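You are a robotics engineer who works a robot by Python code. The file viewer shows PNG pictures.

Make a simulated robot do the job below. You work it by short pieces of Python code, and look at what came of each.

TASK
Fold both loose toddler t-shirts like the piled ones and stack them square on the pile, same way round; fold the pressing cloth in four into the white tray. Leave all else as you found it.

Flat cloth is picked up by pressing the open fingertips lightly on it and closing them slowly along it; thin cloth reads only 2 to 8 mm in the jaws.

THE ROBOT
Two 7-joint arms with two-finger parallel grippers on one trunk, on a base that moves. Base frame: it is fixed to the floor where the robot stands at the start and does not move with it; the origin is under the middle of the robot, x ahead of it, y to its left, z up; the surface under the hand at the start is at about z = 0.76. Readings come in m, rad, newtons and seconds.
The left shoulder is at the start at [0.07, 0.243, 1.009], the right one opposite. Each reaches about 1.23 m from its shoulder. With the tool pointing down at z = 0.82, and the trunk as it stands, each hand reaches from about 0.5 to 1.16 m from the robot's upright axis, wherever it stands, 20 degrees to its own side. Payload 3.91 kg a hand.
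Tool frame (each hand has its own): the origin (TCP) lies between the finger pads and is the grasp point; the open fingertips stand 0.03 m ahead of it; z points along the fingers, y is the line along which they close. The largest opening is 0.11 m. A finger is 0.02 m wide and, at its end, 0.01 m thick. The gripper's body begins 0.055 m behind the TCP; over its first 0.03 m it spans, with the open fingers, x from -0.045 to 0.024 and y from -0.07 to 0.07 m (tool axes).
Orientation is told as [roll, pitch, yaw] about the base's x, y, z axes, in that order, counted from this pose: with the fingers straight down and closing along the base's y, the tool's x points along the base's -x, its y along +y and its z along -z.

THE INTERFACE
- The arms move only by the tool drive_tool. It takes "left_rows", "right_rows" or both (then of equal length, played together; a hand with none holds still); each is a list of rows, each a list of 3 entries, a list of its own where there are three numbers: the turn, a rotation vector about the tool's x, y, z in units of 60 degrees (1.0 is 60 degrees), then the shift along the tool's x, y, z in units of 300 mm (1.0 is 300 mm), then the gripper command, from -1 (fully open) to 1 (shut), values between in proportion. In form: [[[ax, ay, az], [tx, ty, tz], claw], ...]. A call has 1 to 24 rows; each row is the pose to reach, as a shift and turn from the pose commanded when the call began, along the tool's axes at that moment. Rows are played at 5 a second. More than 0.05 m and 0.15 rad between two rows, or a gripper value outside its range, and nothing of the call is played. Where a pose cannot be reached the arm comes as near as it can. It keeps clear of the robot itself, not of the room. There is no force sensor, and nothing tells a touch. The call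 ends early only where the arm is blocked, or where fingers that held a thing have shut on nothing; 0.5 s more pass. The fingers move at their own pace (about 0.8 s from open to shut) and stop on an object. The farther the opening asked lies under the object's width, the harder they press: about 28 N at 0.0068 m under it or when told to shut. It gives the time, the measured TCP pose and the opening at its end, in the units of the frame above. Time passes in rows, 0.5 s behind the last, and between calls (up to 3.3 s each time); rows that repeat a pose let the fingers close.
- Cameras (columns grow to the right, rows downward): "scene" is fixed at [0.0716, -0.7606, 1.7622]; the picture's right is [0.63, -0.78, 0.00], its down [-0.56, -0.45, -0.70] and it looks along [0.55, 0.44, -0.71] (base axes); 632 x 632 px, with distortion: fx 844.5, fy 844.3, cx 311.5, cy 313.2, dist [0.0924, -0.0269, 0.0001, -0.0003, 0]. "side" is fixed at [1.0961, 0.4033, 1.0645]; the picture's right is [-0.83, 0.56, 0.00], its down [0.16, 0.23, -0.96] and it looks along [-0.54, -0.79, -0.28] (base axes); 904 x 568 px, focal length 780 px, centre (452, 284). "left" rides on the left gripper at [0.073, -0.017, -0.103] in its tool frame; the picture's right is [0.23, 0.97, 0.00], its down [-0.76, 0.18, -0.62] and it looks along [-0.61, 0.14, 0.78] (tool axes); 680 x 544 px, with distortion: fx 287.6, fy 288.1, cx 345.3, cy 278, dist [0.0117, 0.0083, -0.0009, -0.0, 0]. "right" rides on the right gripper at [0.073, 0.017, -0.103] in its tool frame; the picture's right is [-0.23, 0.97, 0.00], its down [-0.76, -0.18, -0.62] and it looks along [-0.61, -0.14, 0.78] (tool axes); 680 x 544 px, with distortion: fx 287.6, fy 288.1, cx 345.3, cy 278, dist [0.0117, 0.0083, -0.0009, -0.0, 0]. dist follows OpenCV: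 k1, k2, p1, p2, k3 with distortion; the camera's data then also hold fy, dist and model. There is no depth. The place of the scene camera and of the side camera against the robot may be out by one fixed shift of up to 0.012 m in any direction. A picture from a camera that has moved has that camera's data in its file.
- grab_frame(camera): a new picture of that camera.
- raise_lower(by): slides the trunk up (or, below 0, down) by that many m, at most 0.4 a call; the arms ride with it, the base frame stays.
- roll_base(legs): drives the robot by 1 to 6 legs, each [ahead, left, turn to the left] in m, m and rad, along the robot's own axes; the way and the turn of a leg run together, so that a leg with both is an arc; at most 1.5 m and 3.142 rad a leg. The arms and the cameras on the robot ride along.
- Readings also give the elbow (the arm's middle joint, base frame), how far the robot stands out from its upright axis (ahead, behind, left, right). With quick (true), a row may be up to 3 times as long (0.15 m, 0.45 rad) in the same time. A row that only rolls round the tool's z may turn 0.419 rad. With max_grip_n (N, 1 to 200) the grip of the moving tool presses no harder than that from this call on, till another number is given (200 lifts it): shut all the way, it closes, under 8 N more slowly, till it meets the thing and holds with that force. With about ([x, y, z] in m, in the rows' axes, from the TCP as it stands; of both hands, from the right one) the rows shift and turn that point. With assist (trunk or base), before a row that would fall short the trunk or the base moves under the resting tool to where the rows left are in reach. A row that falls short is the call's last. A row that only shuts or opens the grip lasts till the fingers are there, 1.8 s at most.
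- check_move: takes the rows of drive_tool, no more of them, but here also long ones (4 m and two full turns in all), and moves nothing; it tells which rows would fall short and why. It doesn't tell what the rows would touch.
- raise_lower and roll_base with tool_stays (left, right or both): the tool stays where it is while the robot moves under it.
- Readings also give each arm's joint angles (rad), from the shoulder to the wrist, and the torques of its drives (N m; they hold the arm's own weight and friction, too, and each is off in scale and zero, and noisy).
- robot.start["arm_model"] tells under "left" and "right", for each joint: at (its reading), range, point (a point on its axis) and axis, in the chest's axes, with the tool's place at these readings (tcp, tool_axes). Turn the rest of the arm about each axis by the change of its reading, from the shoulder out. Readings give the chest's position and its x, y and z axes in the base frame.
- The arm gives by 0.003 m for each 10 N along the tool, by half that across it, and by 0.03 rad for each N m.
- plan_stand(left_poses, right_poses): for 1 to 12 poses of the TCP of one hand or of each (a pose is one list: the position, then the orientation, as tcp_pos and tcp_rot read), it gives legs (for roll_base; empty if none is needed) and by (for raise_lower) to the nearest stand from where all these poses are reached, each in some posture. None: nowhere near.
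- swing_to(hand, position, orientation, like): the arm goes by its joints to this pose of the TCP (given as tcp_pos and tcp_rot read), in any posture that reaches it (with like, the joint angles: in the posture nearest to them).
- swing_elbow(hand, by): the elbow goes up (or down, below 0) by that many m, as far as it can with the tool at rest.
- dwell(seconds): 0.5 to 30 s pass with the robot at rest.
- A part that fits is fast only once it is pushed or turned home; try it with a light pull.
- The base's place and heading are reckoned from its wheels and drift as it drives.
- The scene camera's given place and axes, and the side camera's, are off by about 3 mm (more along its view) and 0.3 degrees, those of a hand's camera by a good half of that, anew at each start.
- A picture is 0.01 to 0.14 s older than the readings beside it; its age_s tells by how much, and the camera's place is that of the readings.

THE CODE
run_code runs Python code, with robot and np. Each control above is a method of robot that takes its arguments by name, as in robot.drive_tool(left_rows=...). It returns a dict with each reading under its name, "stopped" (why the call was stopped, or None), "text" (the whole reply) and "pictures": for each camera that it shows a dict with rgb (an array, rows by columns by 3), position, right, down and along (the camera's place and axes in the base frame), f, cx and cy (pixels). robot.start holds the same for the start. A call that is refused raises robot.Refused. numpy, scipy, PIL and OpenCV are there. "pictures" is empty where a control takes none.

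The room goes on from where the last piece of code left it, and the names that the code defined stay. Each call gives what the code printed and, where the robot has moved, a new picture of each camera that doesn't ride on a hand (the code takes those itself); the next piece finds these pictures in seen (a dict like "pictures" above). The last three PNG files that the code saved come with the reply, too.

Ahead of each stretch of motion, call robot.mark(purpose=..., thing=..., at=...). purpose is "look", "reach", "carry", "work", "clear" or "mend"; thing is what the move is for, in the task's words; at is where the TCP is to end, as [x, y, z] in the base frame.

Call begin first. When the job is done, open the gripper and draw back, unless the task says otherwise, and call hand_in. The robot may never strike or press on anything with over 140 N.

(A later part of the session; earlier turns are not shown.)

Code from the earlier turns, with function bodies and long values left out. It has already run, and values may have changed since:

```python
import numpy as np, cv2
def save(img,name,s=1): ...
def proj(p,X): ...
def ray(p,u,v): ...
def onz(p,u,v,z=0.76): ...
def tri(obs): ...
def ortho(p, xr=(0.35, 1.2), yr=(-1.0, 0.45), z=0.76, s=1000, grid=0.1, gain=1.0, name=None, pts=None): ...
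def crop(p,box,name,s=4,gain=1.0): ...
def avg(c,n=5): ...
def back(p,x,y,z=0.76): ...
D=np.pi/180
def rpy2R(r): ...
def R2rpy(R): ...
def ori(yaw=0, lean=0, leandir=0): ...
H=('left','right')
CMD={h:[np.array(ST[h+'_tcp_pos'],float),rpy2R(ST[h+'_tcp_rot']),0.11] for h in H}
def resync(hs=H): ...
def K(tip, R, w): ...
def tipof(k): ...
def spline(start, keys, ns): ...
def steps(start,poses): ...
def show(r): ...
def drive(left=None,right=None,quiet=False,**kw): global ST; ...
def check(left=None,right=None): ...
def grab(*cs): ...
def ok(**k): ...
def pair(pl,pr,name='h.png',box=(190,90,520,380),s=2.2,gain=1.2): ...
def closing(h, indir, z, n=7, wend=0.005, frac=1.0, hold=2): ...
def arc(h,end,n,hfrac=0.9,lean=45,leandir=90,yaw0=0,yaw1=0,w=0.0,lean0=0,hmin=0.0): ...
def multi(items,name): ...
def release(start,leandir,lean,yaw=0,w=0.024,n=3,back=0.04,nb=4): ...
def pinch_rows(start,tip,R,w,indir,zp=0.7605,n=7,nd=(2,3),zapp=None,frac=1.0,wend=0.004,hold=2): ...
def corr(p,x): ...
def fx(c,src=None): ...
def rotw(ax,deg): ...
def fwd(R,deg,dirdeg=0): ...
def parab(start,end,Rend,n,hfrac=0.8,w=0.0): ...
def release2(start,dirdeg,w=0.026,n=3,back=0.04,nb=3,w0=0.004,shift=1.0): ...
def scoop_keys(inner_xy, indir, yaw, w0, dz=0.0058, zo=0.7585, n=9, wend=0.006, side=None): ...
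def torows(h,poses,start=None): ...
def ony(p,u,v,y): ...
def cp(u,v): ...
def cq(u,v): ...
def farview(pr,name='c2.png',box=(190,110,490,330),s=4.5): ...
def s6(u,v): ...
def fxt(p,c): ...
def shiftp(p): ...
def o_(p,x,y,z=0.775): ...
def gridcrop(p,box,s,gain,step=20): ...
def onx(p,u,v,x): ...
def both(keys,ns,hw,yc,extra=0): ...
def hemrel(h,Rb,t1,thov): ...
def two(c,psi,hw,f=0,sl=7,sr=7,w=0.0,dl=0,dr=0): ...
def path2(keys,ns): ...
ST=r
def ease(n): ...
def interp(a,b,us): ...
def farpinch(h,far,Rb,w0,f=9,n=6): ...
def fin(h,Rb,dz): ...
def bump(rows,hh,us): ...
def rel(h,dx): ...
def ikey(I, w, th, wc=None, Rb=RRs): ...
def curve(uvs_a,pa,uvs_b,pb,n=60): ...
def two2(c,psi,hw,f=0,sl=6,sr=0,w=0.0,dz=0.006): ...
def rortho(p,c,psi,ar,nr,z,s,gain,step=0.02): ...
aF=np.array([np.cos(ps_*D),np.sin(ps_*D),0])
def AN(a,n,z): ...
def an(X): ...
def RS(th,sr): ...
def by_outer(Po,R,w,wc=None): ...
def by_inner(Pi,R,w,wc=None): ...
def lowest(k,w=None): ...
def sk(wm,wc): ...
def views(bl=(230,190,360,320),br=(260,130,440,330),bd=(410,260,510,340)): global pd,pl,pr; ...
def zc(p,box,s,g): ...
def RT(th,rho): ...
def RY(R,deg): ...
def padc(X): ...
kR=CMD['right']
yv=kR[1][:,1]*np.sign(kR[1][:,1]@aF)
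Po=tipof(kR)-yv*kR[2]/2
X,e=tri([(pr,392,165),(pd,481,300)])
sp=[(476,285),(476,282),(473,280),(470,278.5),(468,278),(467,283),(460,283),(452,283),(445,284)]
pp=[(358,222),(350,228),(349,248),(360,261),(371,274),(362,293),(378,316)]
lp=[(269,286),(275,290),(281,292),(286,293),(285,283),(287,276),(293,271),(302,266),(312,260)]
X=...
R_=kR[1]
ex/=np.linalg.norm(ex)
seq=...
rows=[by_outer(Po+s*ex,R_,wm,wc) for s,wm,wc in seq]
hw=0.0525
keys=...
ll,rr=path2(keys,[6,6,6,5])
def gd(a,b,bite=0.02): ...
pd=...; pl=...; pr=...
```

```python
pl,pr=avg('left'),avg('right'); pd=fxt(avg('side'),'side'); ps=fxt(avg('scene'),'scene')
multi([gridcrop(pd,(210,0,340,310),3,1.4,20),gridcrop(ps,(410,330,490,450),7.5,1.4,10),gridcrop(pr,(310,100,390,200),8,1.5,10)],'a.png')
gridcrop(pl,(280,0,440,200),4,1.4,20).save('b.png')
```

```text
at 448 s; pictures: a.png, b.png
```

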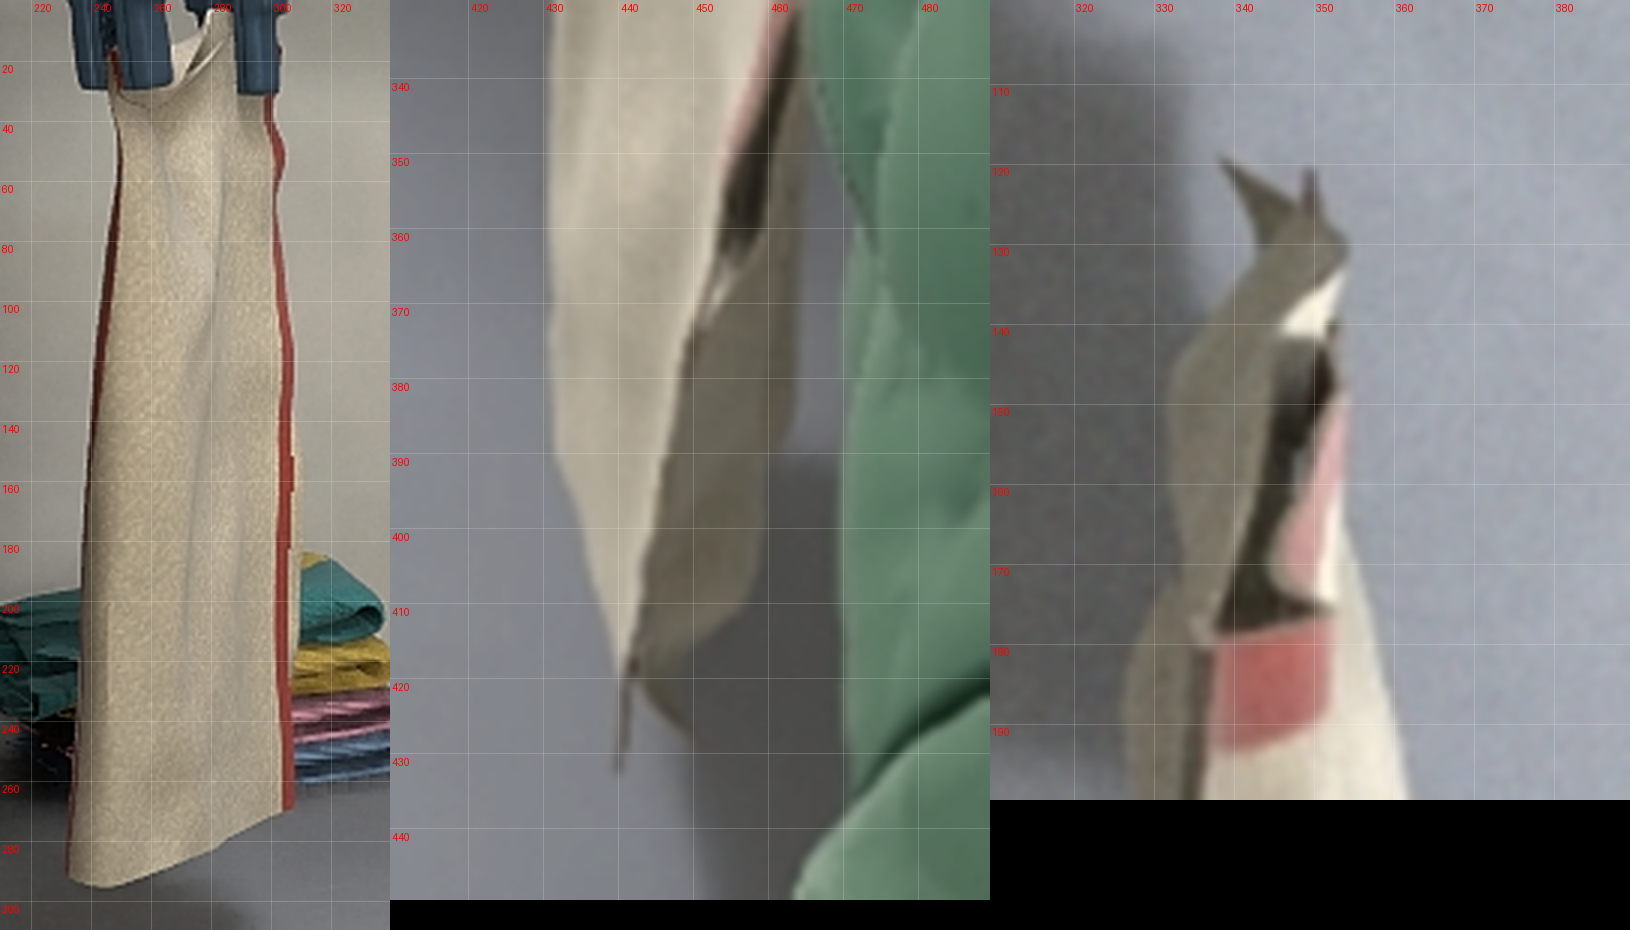

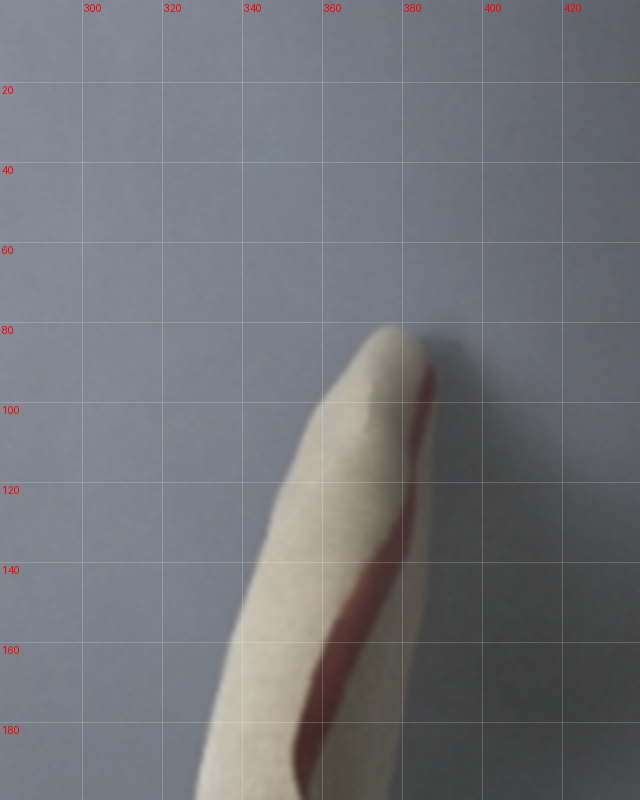

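```python
X,e=tri([(ps,440,433),(pr,349.5,120.5),(pd,307,270)]); print('red bottom',an(X),e)
X,e=tri([(ps,450,428),(pr,338,119)]); print('plain bottom',an(X),e)
X,e=tri([(pl,378,81),(pd,238,294)]); print('fold bottom',an(X),e)
for h in H: print(h,an(tipof(CMD[h])))
print(ST['text'][-900:])
ortho(pl,(0.70,1.05),(-1.0,-0.62),0.797,2500,0.05,1.4,'a.png')
```

```text
red bottom [ 0.1769 -0.0571  0.8112] [0.0009941349205398742, 0.002108410536991718, 0.0029218900610333246]
plain bottom [ 0.1868 -0.0654  0.8308] [0.0006503991223748975, 0.000650399122374929]
fold bottom [0.2078 0.0692 0.8172] [0.0015008180732221461, 0.0015008180732220449]
left [0.18   0.0475 1.09  ]
right [ 0.18   -0.0575  1.09  ]
ft_tcp_rot: [0.0, -0.103, -2.356]
left_opening: 0.0041
left_joint angles: [1.885, 0.518, -1.812, 1.623, 1.901, -1.398, -0.761]
left_joint torques: [50.79, -1.83, 16.18, -1.57, -0.42, -0.13, 0.25]
left_elbow: [0.772, 0.129, 1.355]
right_tcp_pos: [0.7139, -0.4677, 1.1203]
right_tcp_rot: [-0.002, -0.003, 0.787]
right_opening: 0.0029
right_joint angles: [1.614, 0.559, -1.429, 1.705, 1.618, -1.721, -0.178]
right_joint torques: [54.3, 0.42, 17.7, 0.1, 0.33, -0.39, -0.11]
right_elbow: [0.276, -0.712, 1.239]
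left joints allow a turn about the tool's z of: [2.269, -2.618]
right joints allow a turn about the tool's z of: [3.142, -2.793]
trunk travel left (down, up): [-0.658, 0.282]
robot x, y, heading: [0.0659, -0.0046, -0.544]
stands out: [0.89, 0.27, 0.57, 0.58]
chest position: [0.0765, -0.0102, 1.2122]
chest axes: [[0.8557, -0.5174, -0.0113], [0.5175, 0.8557, 0.0003], [0.0096, -0.0061, 0.9999]]
at 448 s; pictures: a.png
```

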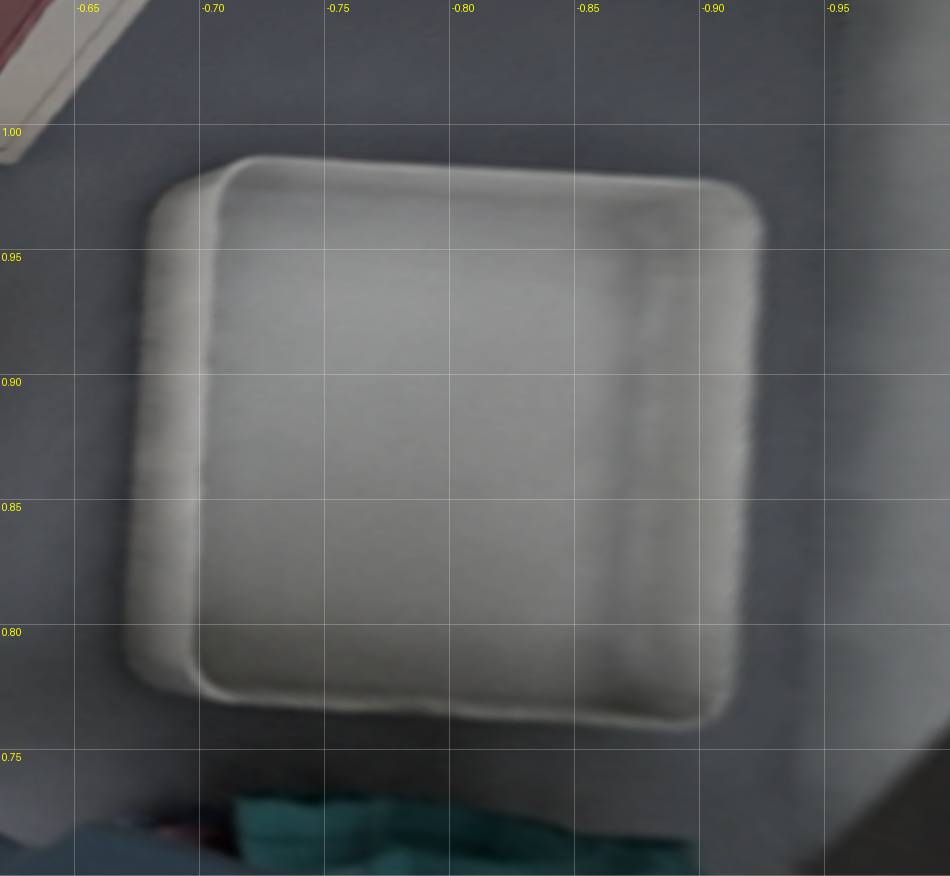

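```python
robot.mark(purpose='carry',thing='pressing cloth',at=[0.825,-0.535,1.12])
r=robot.roll_base(legs=[[0.13,0,0]]); ST=r; print(r['stopped']); resync(); show(r); print(r['text'][-330:])
pl,pr=avg('left'),avg('right'); pd=fxt(avg('side'),'side'); ps=fxt(avg('scene'),'scene')
ortho(pl,(0.66,1.05),(-1.02,-0.60),0.797,2400,0.05,1.4,'a.png')
save(pl['rgb'],'b.png',1.4)
```

```text
stopped in leg 1: the robot was blocked (the scanner: something stands in an arm's way); the commanded pose is now the measured one
t 452.4 stopped: stopped in leg 1: the robot was blocked (the scanner: something stands in an arm's way); the commanded pose is now the measured one
left tip [ 0.8301 -0.4182  1.0903] err mm [0. 0. 0.] rot err [0. 0. 0.] open 0.0041 elbow [0.815, 0.105, 1.355]
    q [1.885, 0.52, -1.81, 1.628, 1.899, -1.4, -0.756] tau [52.83, -2.43, 15.96, -1.68, -0.48, -0.02, 0.19]
right tip [ 0.7579 -0.4936  1.0898] err mm [0. 0. 0.] rot err [0. 0. 0.] open 0.0029 elbow [0.319, -0.738, 1.239]
    q [1.614, 0.559, -1.429, 1.705, 1.618, -1.721, -0.178] tau [55.19, 0.98, 17.77, 0.05, 0.34, -0.32, -0.04]
: [0.1107, -0.0237, -0.542]
stands out: [0.88, 0.27, 0.57, 0.58]
chest position: [0.1202, -0.0367, 1.2121]
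chest axes: [[0.8561, -0.5167, -0.0118], [0.5168, 0.8561, 0.0001], [0.01, -0.0062, 0.9999]]
stopped in leg 1: the robot was blocked (the scanner: something stands in an arm's way); the commanded pose is now the measured one
at 454 s; pictures: scene, side, a.png, b.png
```

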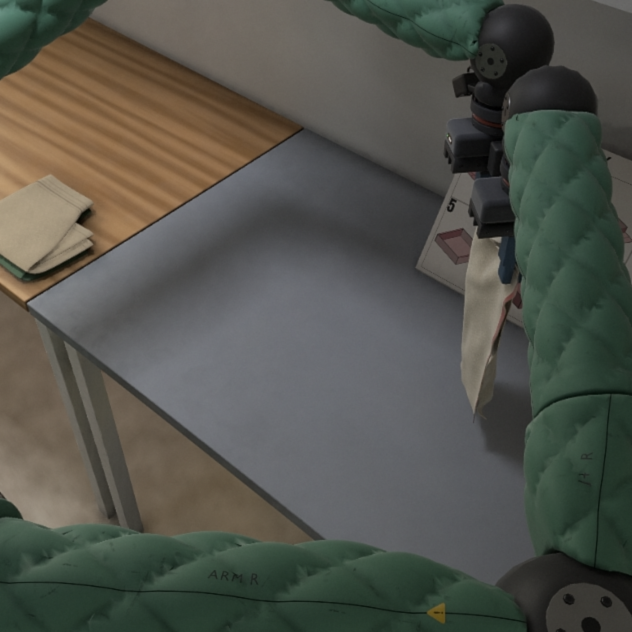

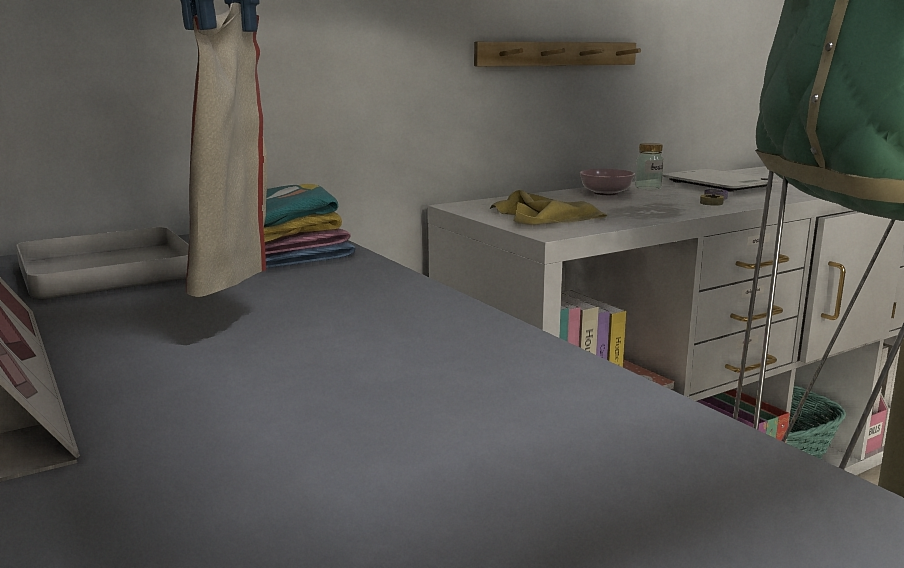

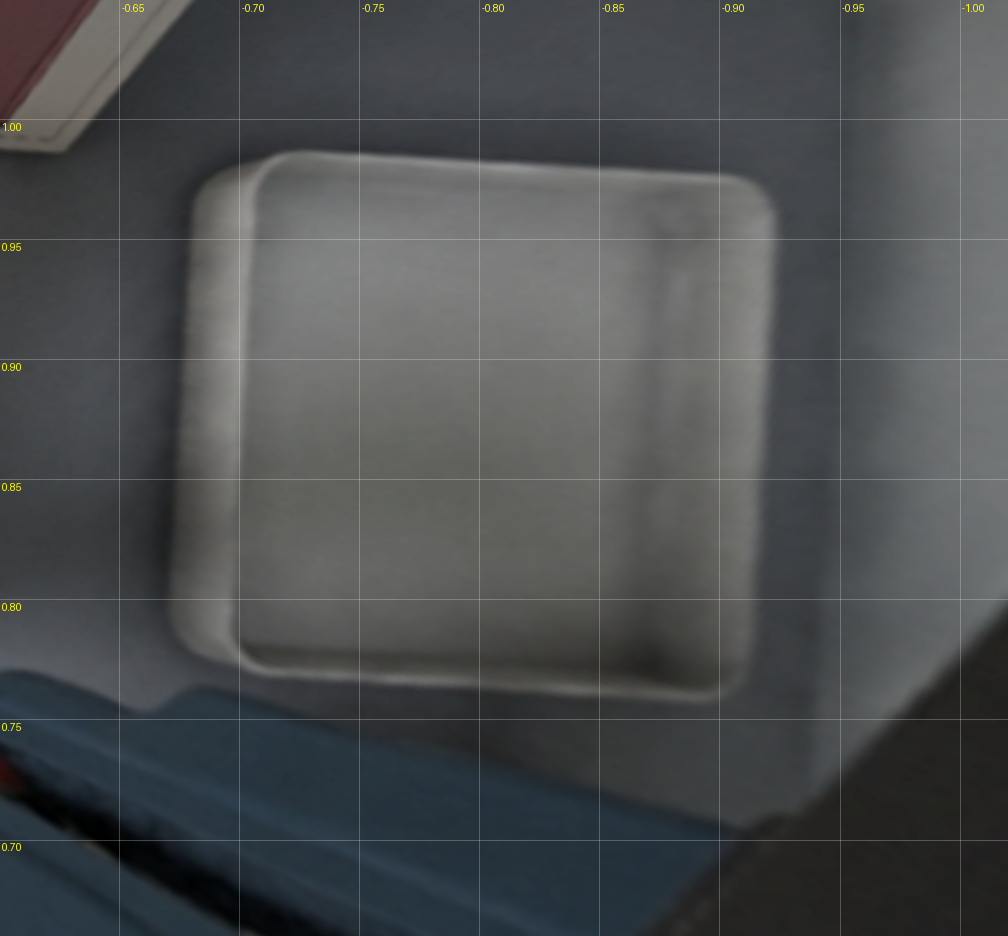

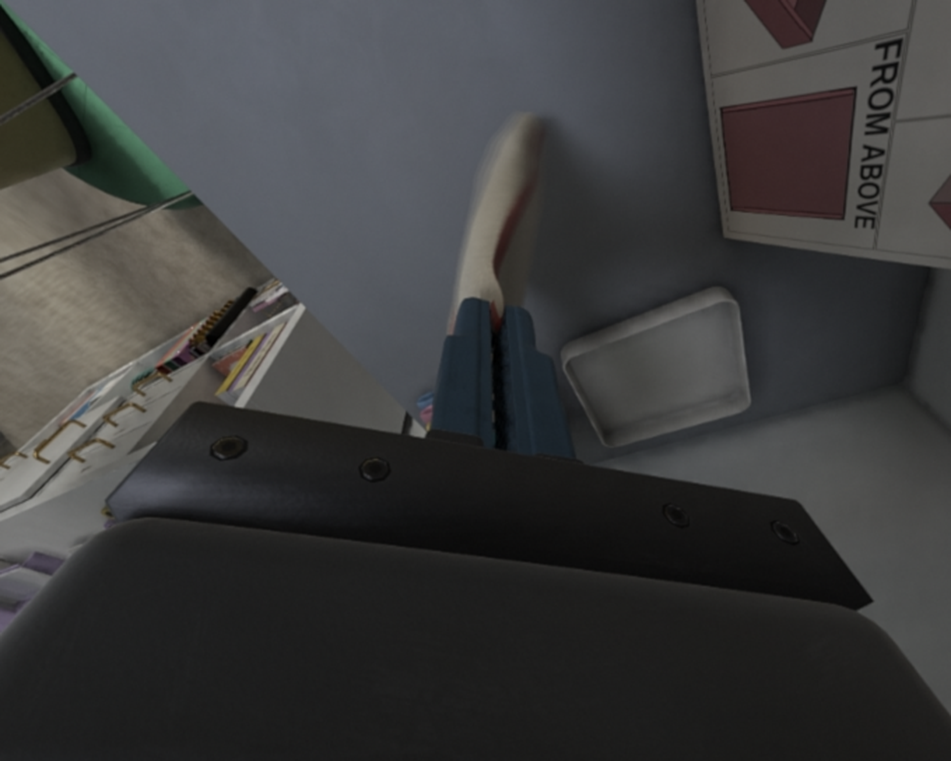

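```python
p0=robot.start['pictures']['scene']
multi([zc(p0,(420,0,632,200),3.5,1.6),zc(ps,(420,0,632,200),3.5,1.6)],'a.png')
save(pr['rgb'],'b.png',1.4)
for uv in [(590,0),(610,7),(631,14)]:
    print(uv,[onx(ps,*uv,x).round(3).tolist() for x in (0.9,1.0,1.1,1.2,1.3)])
print('wall foot',onz(ps,303,128,0.761),onz(ps,415,180,0.761), onz(pl,905/1.4,385/1.4,0.761))
save(robot.start['pictures']['side']['rgb'],'c.png')
```

```text
(590, 0) [[0.9, -0.454, 1.352], [1.0, -0.417, 1.303], [1.1, -0.38, 1.255], [1.2, -0.343, 1.206], [1.3, -0.306, 1.158]]
(610, 7) [[0.9, -0.476, 1.351], [1.0, -0.442, 1.302], [1.1, -0.407, 1.254], [1.2, -0.373, 1.205], [1.3, -0.338, 1.156]]
(631, 14) [[0.9, -0.499, 1.35], [1.0, -0.467, 1.302], [1.1, -0.435, 1.253], [1.2, -0.403, 1.204], [1.3, -0.372, 1.155]]
wall foot [1.2300455  0.20527623 0.761     ] [ 1.22759433 -0.07895665  0.761     ] [ 1.17752369 -1.02573373  0.761     ]
at 454 s; pictures: a.png, b.png, c.png
```

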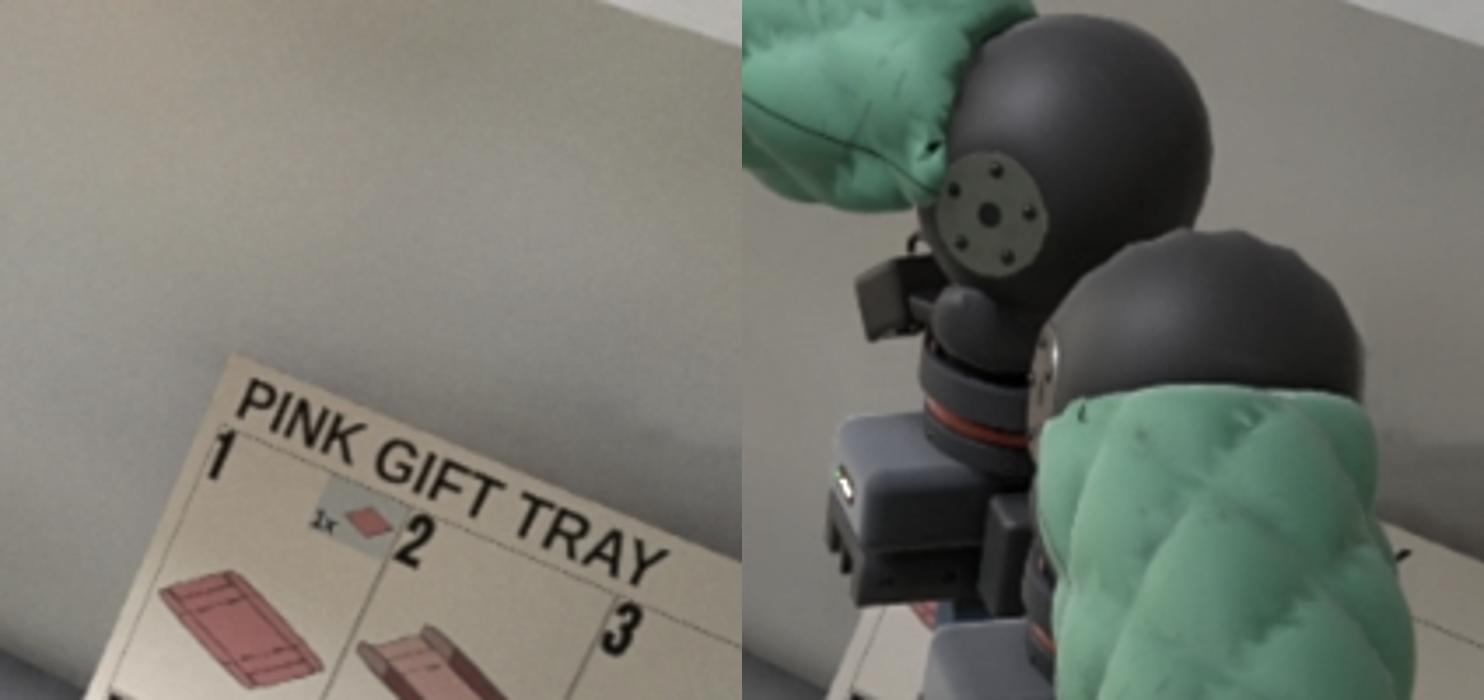

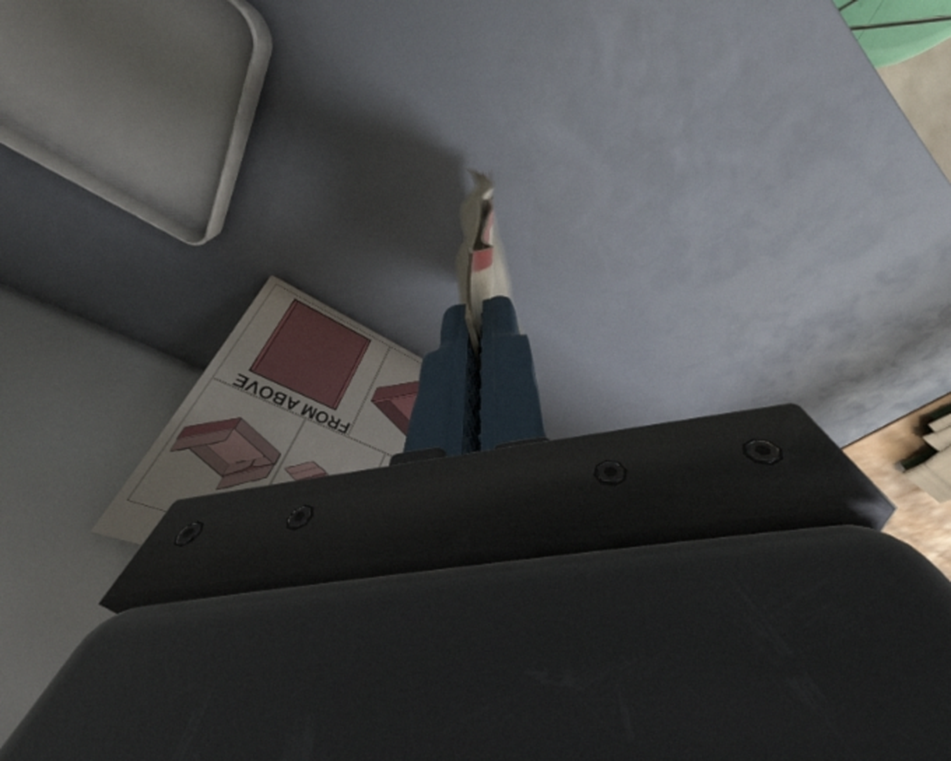

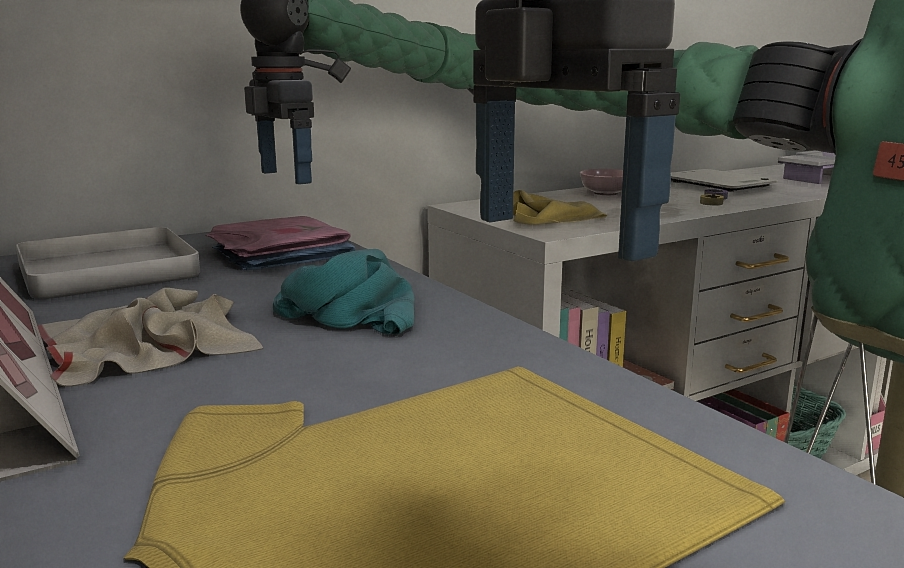

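```python
TC=np.array([0.872,-0.809]); tp=-3.0
uT=np.array([np.cos(tp*D),np.sin(tp*D),0]); vT=np.array([-np.sin(tp*D),np.cos(tp*D),0])
def UV(u,v,z): return np.array([TC[0],TC[1],z])+u*uT+v*vT
def uv(X): X=np.asarray(X); d=X-np.array([TC[0],TC[1],0]); return np.array([d@uT,d@vT,X[2]]).round(4)
hw=0.0525
kk=[two2([0.812,-0.58,1.093],-12,hw,f=-6,dz=0.004),
    two2(UV(-0.07,0.008,1.092),tp,hw,f=-8,sl=8,dz=0.006),
    two2(UV(-0.08,0.008,1.04),tp,hw,f=-8,sl=8,dz=0.006),
    two2(UV(-0.02,0.008,1.015),tp,hw,f=-12,sl=10,dz=0.006),
    two2(UV(0.04,0.008,0.955),tp,hw,f=-22,sl=14,dz=0.004),
    two2(UV(0.09,0.008,0.90),tp,hw,f=-30,sl=17,dz=0.002),
    two2(UV(0.02,0.008,0.865),tp,hw,f=-22,sl=14,dz=0.0),
    two2(UV(-0.04,0.008,0.785),tp,hw,f=-8,sl=12,dz=0.0)]
SL=np.array([0.295,0.145,1.21])
for a,b in kk: print((tipof(a)-0.22*a[1][:,2]).round(3),round(np.linalg.norm(tipof(a)-0.22*a[1][:,2]-SL),3))
print(ok(left=[k[0] for k in kk],right=[k[1] for k in kk]))
```

```text
[ 0.805 -0.501  1.309] 0.829
[ 0.777 -0.713  1.305] 0.988
[ 0.767 -0.712  1.253] 0.979
[ 0.812 -0.707  1.224] 0.997
[ 0.838 -0.693  1.151] 1.001
[ 0.863 -0.684  1.081] 1.013
[ 0.818 -0.692  1.063] 0.998
[ 0.808 -0.699  0.998] 1.01
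every row is in reach
True
at 454 s; pictures: scene, side
```

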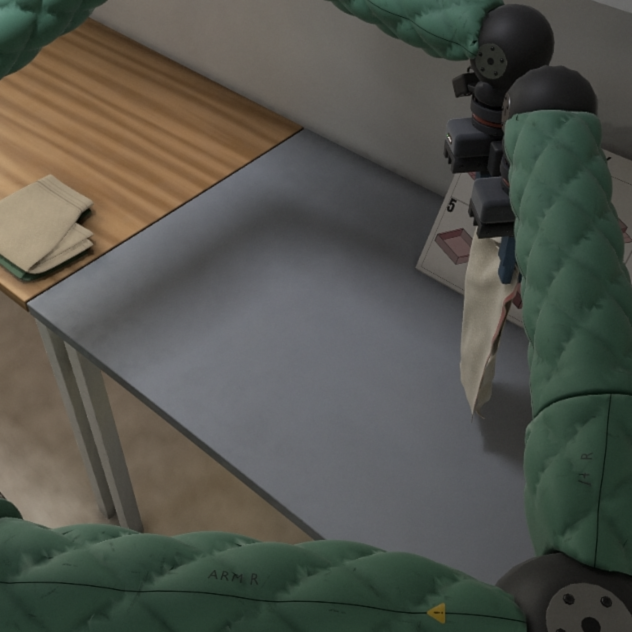

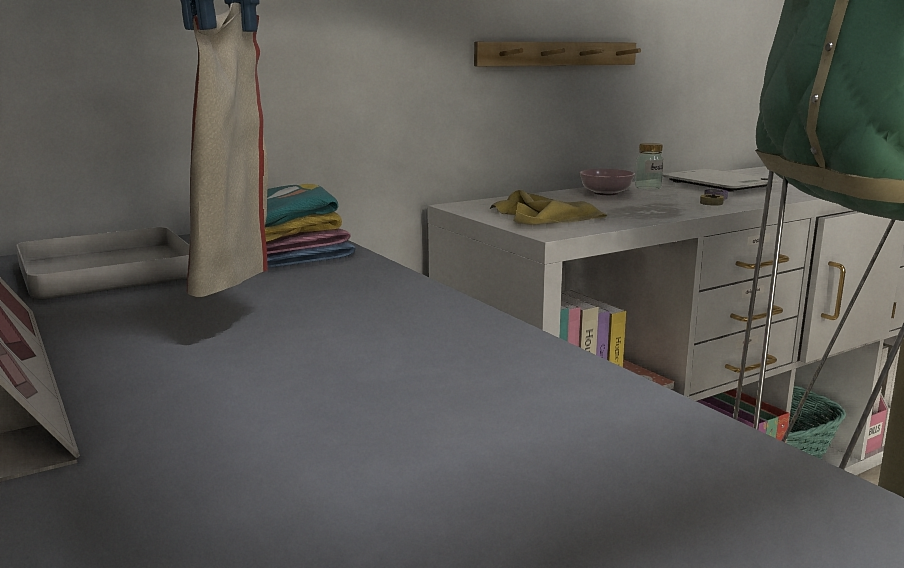

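```python
kA=two2([0.800,-0.52,1.091],-28,hw,f=-22,dz=0.003)
kB=two2([0.802,-0.64,1.091],-8,hw,f=-44,sl=7,dz=0.005)
kC=two2(UV(-0.085,0.008,1.088),tp,hw,f=-48,sl=8,dz=0.006)
ll,rr=path2([kA,kB,kC],[5,5,8])
# ease the last stretch so that the strip does not swing
l2=interp(ll[9],kC[0],[0.17,0.35,0.53,0.69,0.82,0.92,0.98,1.0]); r2=interp(rr[9],kC[1],[0.17,0.35,0.53,0.69,0.82,0.92,0.98,1.0])
ll=ll[:10]+l2; rr=rr[:10]+r2
print(steps(CMD['left'],ll),steps(CMD['right'],rr),[round(float(gd(a,b)),4) for a,b in zip(ll,rr)][::3])
print([(tipof(a)-0.22*a[1][:,2]).round(3).tolist() for a in rr][::3])
if ok(left=ll,right=rr):
    robot.mark(purpose='carry',thing='pressing cloth',at=[float(v) for v in rr[-1][0]])
    r=drive(left=ll,right=rr)
    pl,pr=avg('left'),avg('right'); pd=fxt(avg('side'),'side'); ps=fxt(avg('scene'),'scene')
    multi([zc(pl,(0,0,680,400),1.3,1.5),zc(pr,(0,0,680,400),1.3,1.5)],'a.png')
    gridcrop(pd,(0,0,360,310),3,1.5,20).save('b.png')
```

```text
(np.float64(0.02857486795218403), 0.10225456368438161) (np.float64(0.028655370841312155), 0.10349454858211439) [0.1068, 0.1067, 0.1069, 0.1076, 0.1077, 0.1079]
[[0.747, -0.495, 1.31], [0.714, -0.515, 1.302], [0.678, -0.578, 1.282], [0.643, -0.671, 1.252], [0.632, -0.761, 1.245], [0.623, -0.827, 1.239]]
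every row is in reach
t 458.0 stopped: None
left tip [ 0.7889 -0.7455  1.0862] err mm [-1.4 -1.3  1.2] rot err [-0.002  0.002 -0.003] open 0.0041 elbow [0.676, -0.21, 1.364]
    q [1.887, -0.131, -1.972, 1.211, 1.154, -1.339, 0.309] tau [54.05, 8.13, 11.13, -5.17, -1.04, -0.46, 0.1]
right tip [ 0.7832 -0.8498  1.0912] err mm [-1.6 -0.8  0.2] rot err [-0.002 -0.    -0.001] open 0.0029 elbow [0.115, -0.81, 1.188]
    q [1.475, 0.96, -1.361, 1.55, 1.41, -0.86, -1.45] tau [49.51, 4.31, 19.08, 0.88, -0.15, 0.77, 0.0]
at 459 s; pictures: scene, side, a.png, b.png
```

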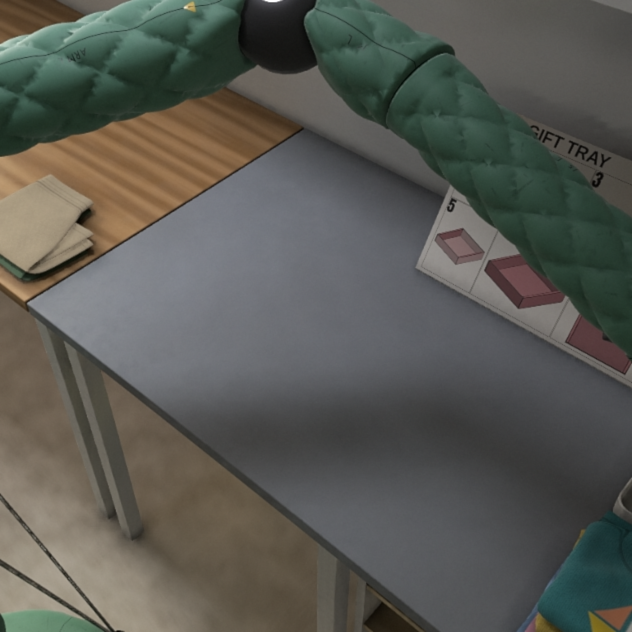

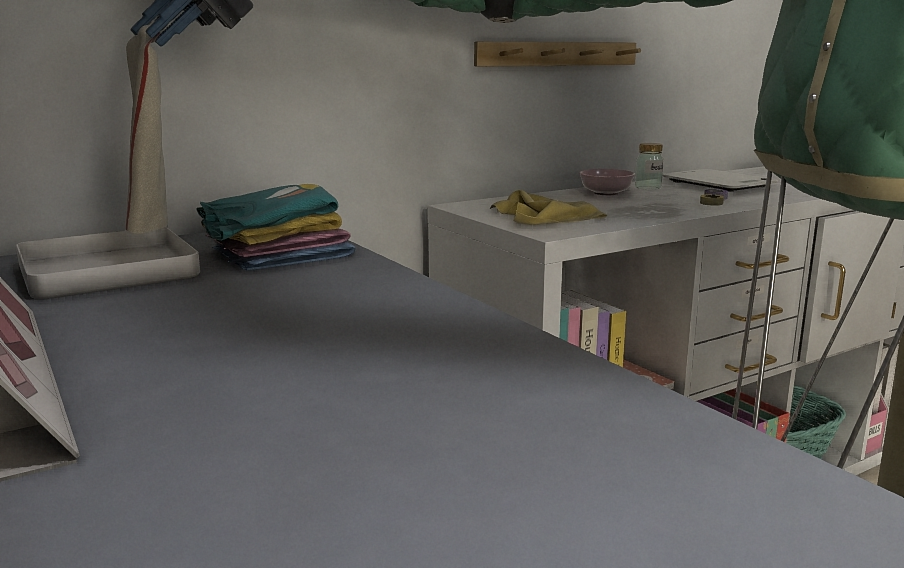

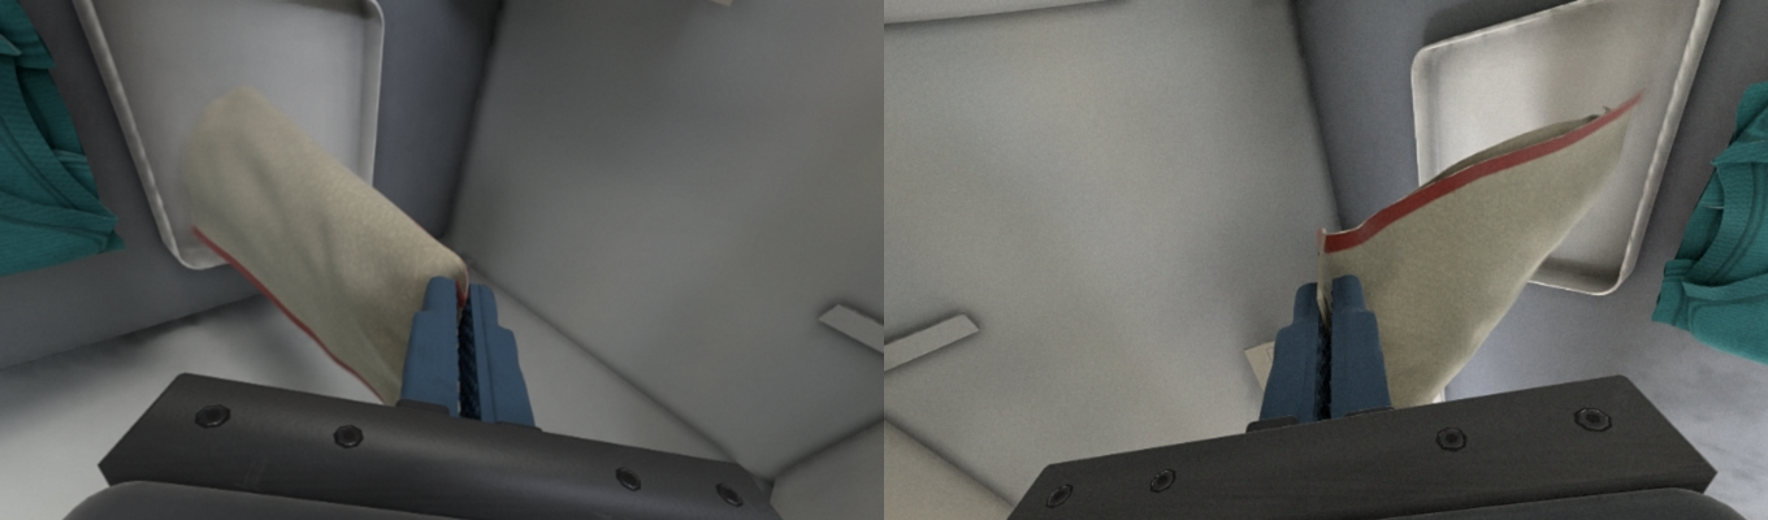

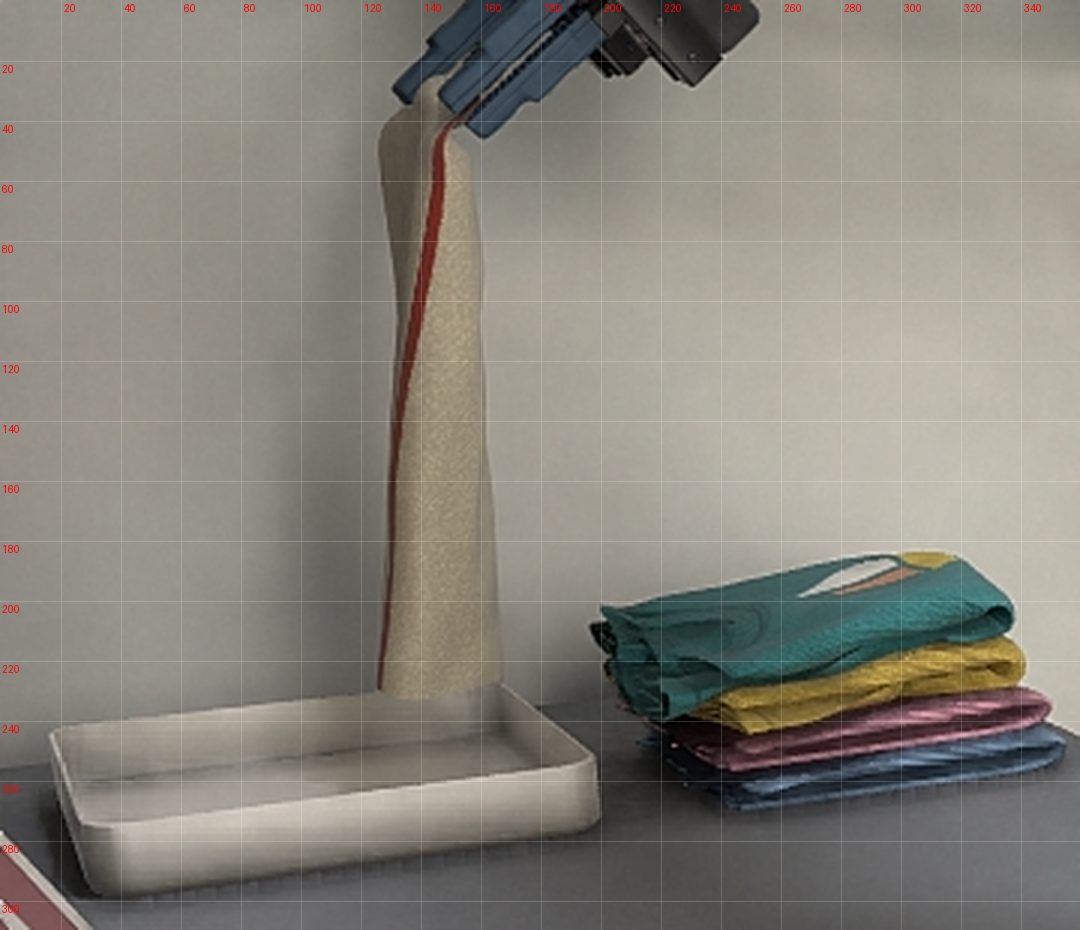

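```python
pl,pr=avg('left'),avg('right'); pd=fxt(avg('side'),'side')
multi([gridcrop(pl,(40,0,320,230),3,1.4,20),gridcrop(pr,(390,0,680,270),3,1.4,20)],'a.png')
gridcrop(pd,(100,180,240,290),8,1.5,10).save('b.png')
```

```text
at 459 s; pictures: a.png, b.png
```

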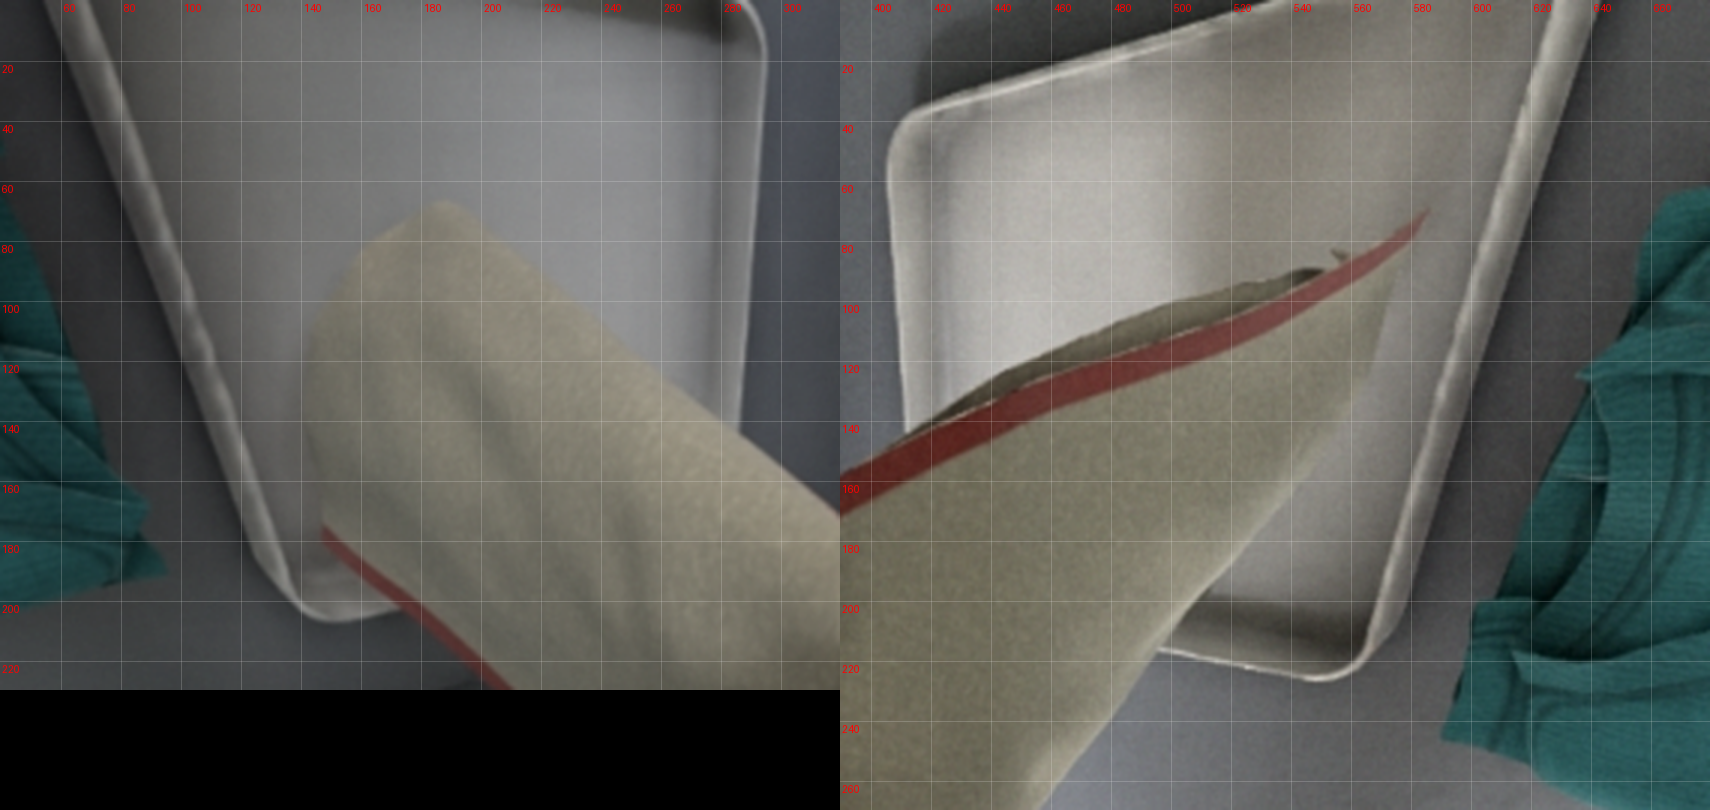

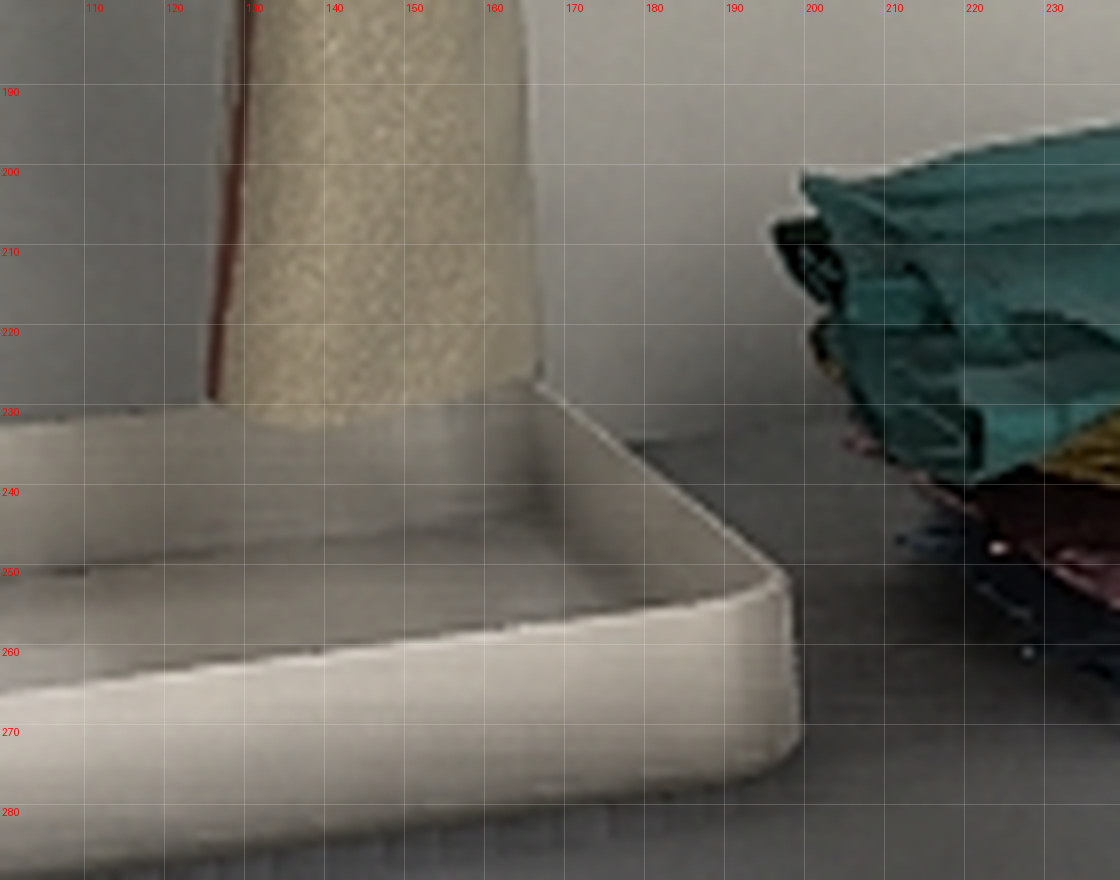

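```python
X,e=tri([(pl,147,175),(pr,586,69)]); print('red bottom',uv(X),e)
X,e=tri([(pl,147,175),(pr,586,69),(pd,167,226)]); print('red bottom 3',uv(X),e)
X,e=tri([(pl,188,67),(pd,130,231)]); print('fold bottom',uv(X),e)
for z in (0.82,0.83,0.84): print('plain bottom',uv(onz(pr,553,83,z)))
for z in (0.81,0.815,0.82): print('edge',[uv(onz(pl,*q,z))[:2].tolist() for q in [(188,67),(170,78),(155,88),(143,110),(141,140),(147,175)]])
print('rim L',[uv(onz(pl,*q,0.797))[:2].tolist() for q in [(64,0),(108,110),(137,196),(152,206),(173,202),(294,20),(286,135),(288,0)]])
print('rim R',[uv(onz(pr,*q,0.797))[:2].tolist() for q in [(628,0),(596,110),(567,210),(548,226),(497,216),(406,55),(412,140),(425,33),(530,2)]])
print('floor far L',[uv(onz(pl,*q,0.766))[:2].tolist() for q in [(280,20),(275,130)]],'left',uv(onz(pl,250,8,0.766)))
print('teal tips',uv(tri([(pl,95,191),(pd,196,208)])[0]),uv(tri([(pl,89,168),(pd,200,201)])[0]),uv(tri([(pr,590,246),(pd,209,236)])[0]))
multi([rortho(pl,TC,tp,(-0.16,0.13),(-0.13,0.13),0.797,3000,1.4),rortho(pr,TC,tp,(-0.16,0.13),(-0.13,0.13),0.797,3000,1.4)],'a.png')
```

```text
red bottom [-0.0969 -0.0522  0.8165] [0.0025958888516413934, 0.002595888851641354]
red bottom 3 [-0.0933 -0.0538  0.8064] [0.0043367794812281795, 0.00481052885593057, 0.0029733461148203767]
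fold bottom [-0.0268  0.047   0.8199] [0.0064248286151106886, 0.006424828615110756]
plain bottom [-0.0782 -0.0458  0.82  ]
plain bottom [-0.0816 -0.0478  0.83  ]
plain bottom [-0.085  -0.0499  0.84  ]
edge [[-0.0291, 0.0464], [-0.0482, 0.0368], [-0.0638, 0.0284], [-0.0792, 0.0097], [-0.0884, -0.0182], [-0.0924, -0.0565]]
edge [[-0.0314, 0.0479], [-0.0502, 0.0385], [-0.0656, 0.0302], [-0.0808, 0.0117], [-0.0898, -0.0158], [-0.0938, -0.0535]]
edge [[-0.0337, 0.0494], [-0.0523, 0.0401], [-0.0674, 0.0319], [-0.0824, 0.0138], [-0.0913, -0.0134], [-0.0952, -0.0506]]
rim L [[-0.1068, 0.0798], [-0.1046, 0.0057], [-0.1054, -0.0879], [-0.0934, -0.1056], [-0.0684, -0.1071], [0.1111, 0.092], [0.1112, -0.0409], [0.1007, 0.1078]]
rim R [[-0.1091, -0.0887], [-0.11, -0.0154], [-0.1092, 0.0871], [-0.0944, 0.112], [-0.0317, 0.1115], [0.1038, -0.0898], [0.1048, 0.0128], [0.0738, -0.1059], [-0.0389, -0.1056]]
floor far L [[0.1148, 0.085], [0.1142, -0.047]] left [0.0721 0.0911 0.766 ]
teal tips [-0.1417 -0.0547  0.8274] [-0.141  -0.0222  0.844 ] [-0.1294  0.1112  0.8169]
at 459 s; pictures: a.png
```

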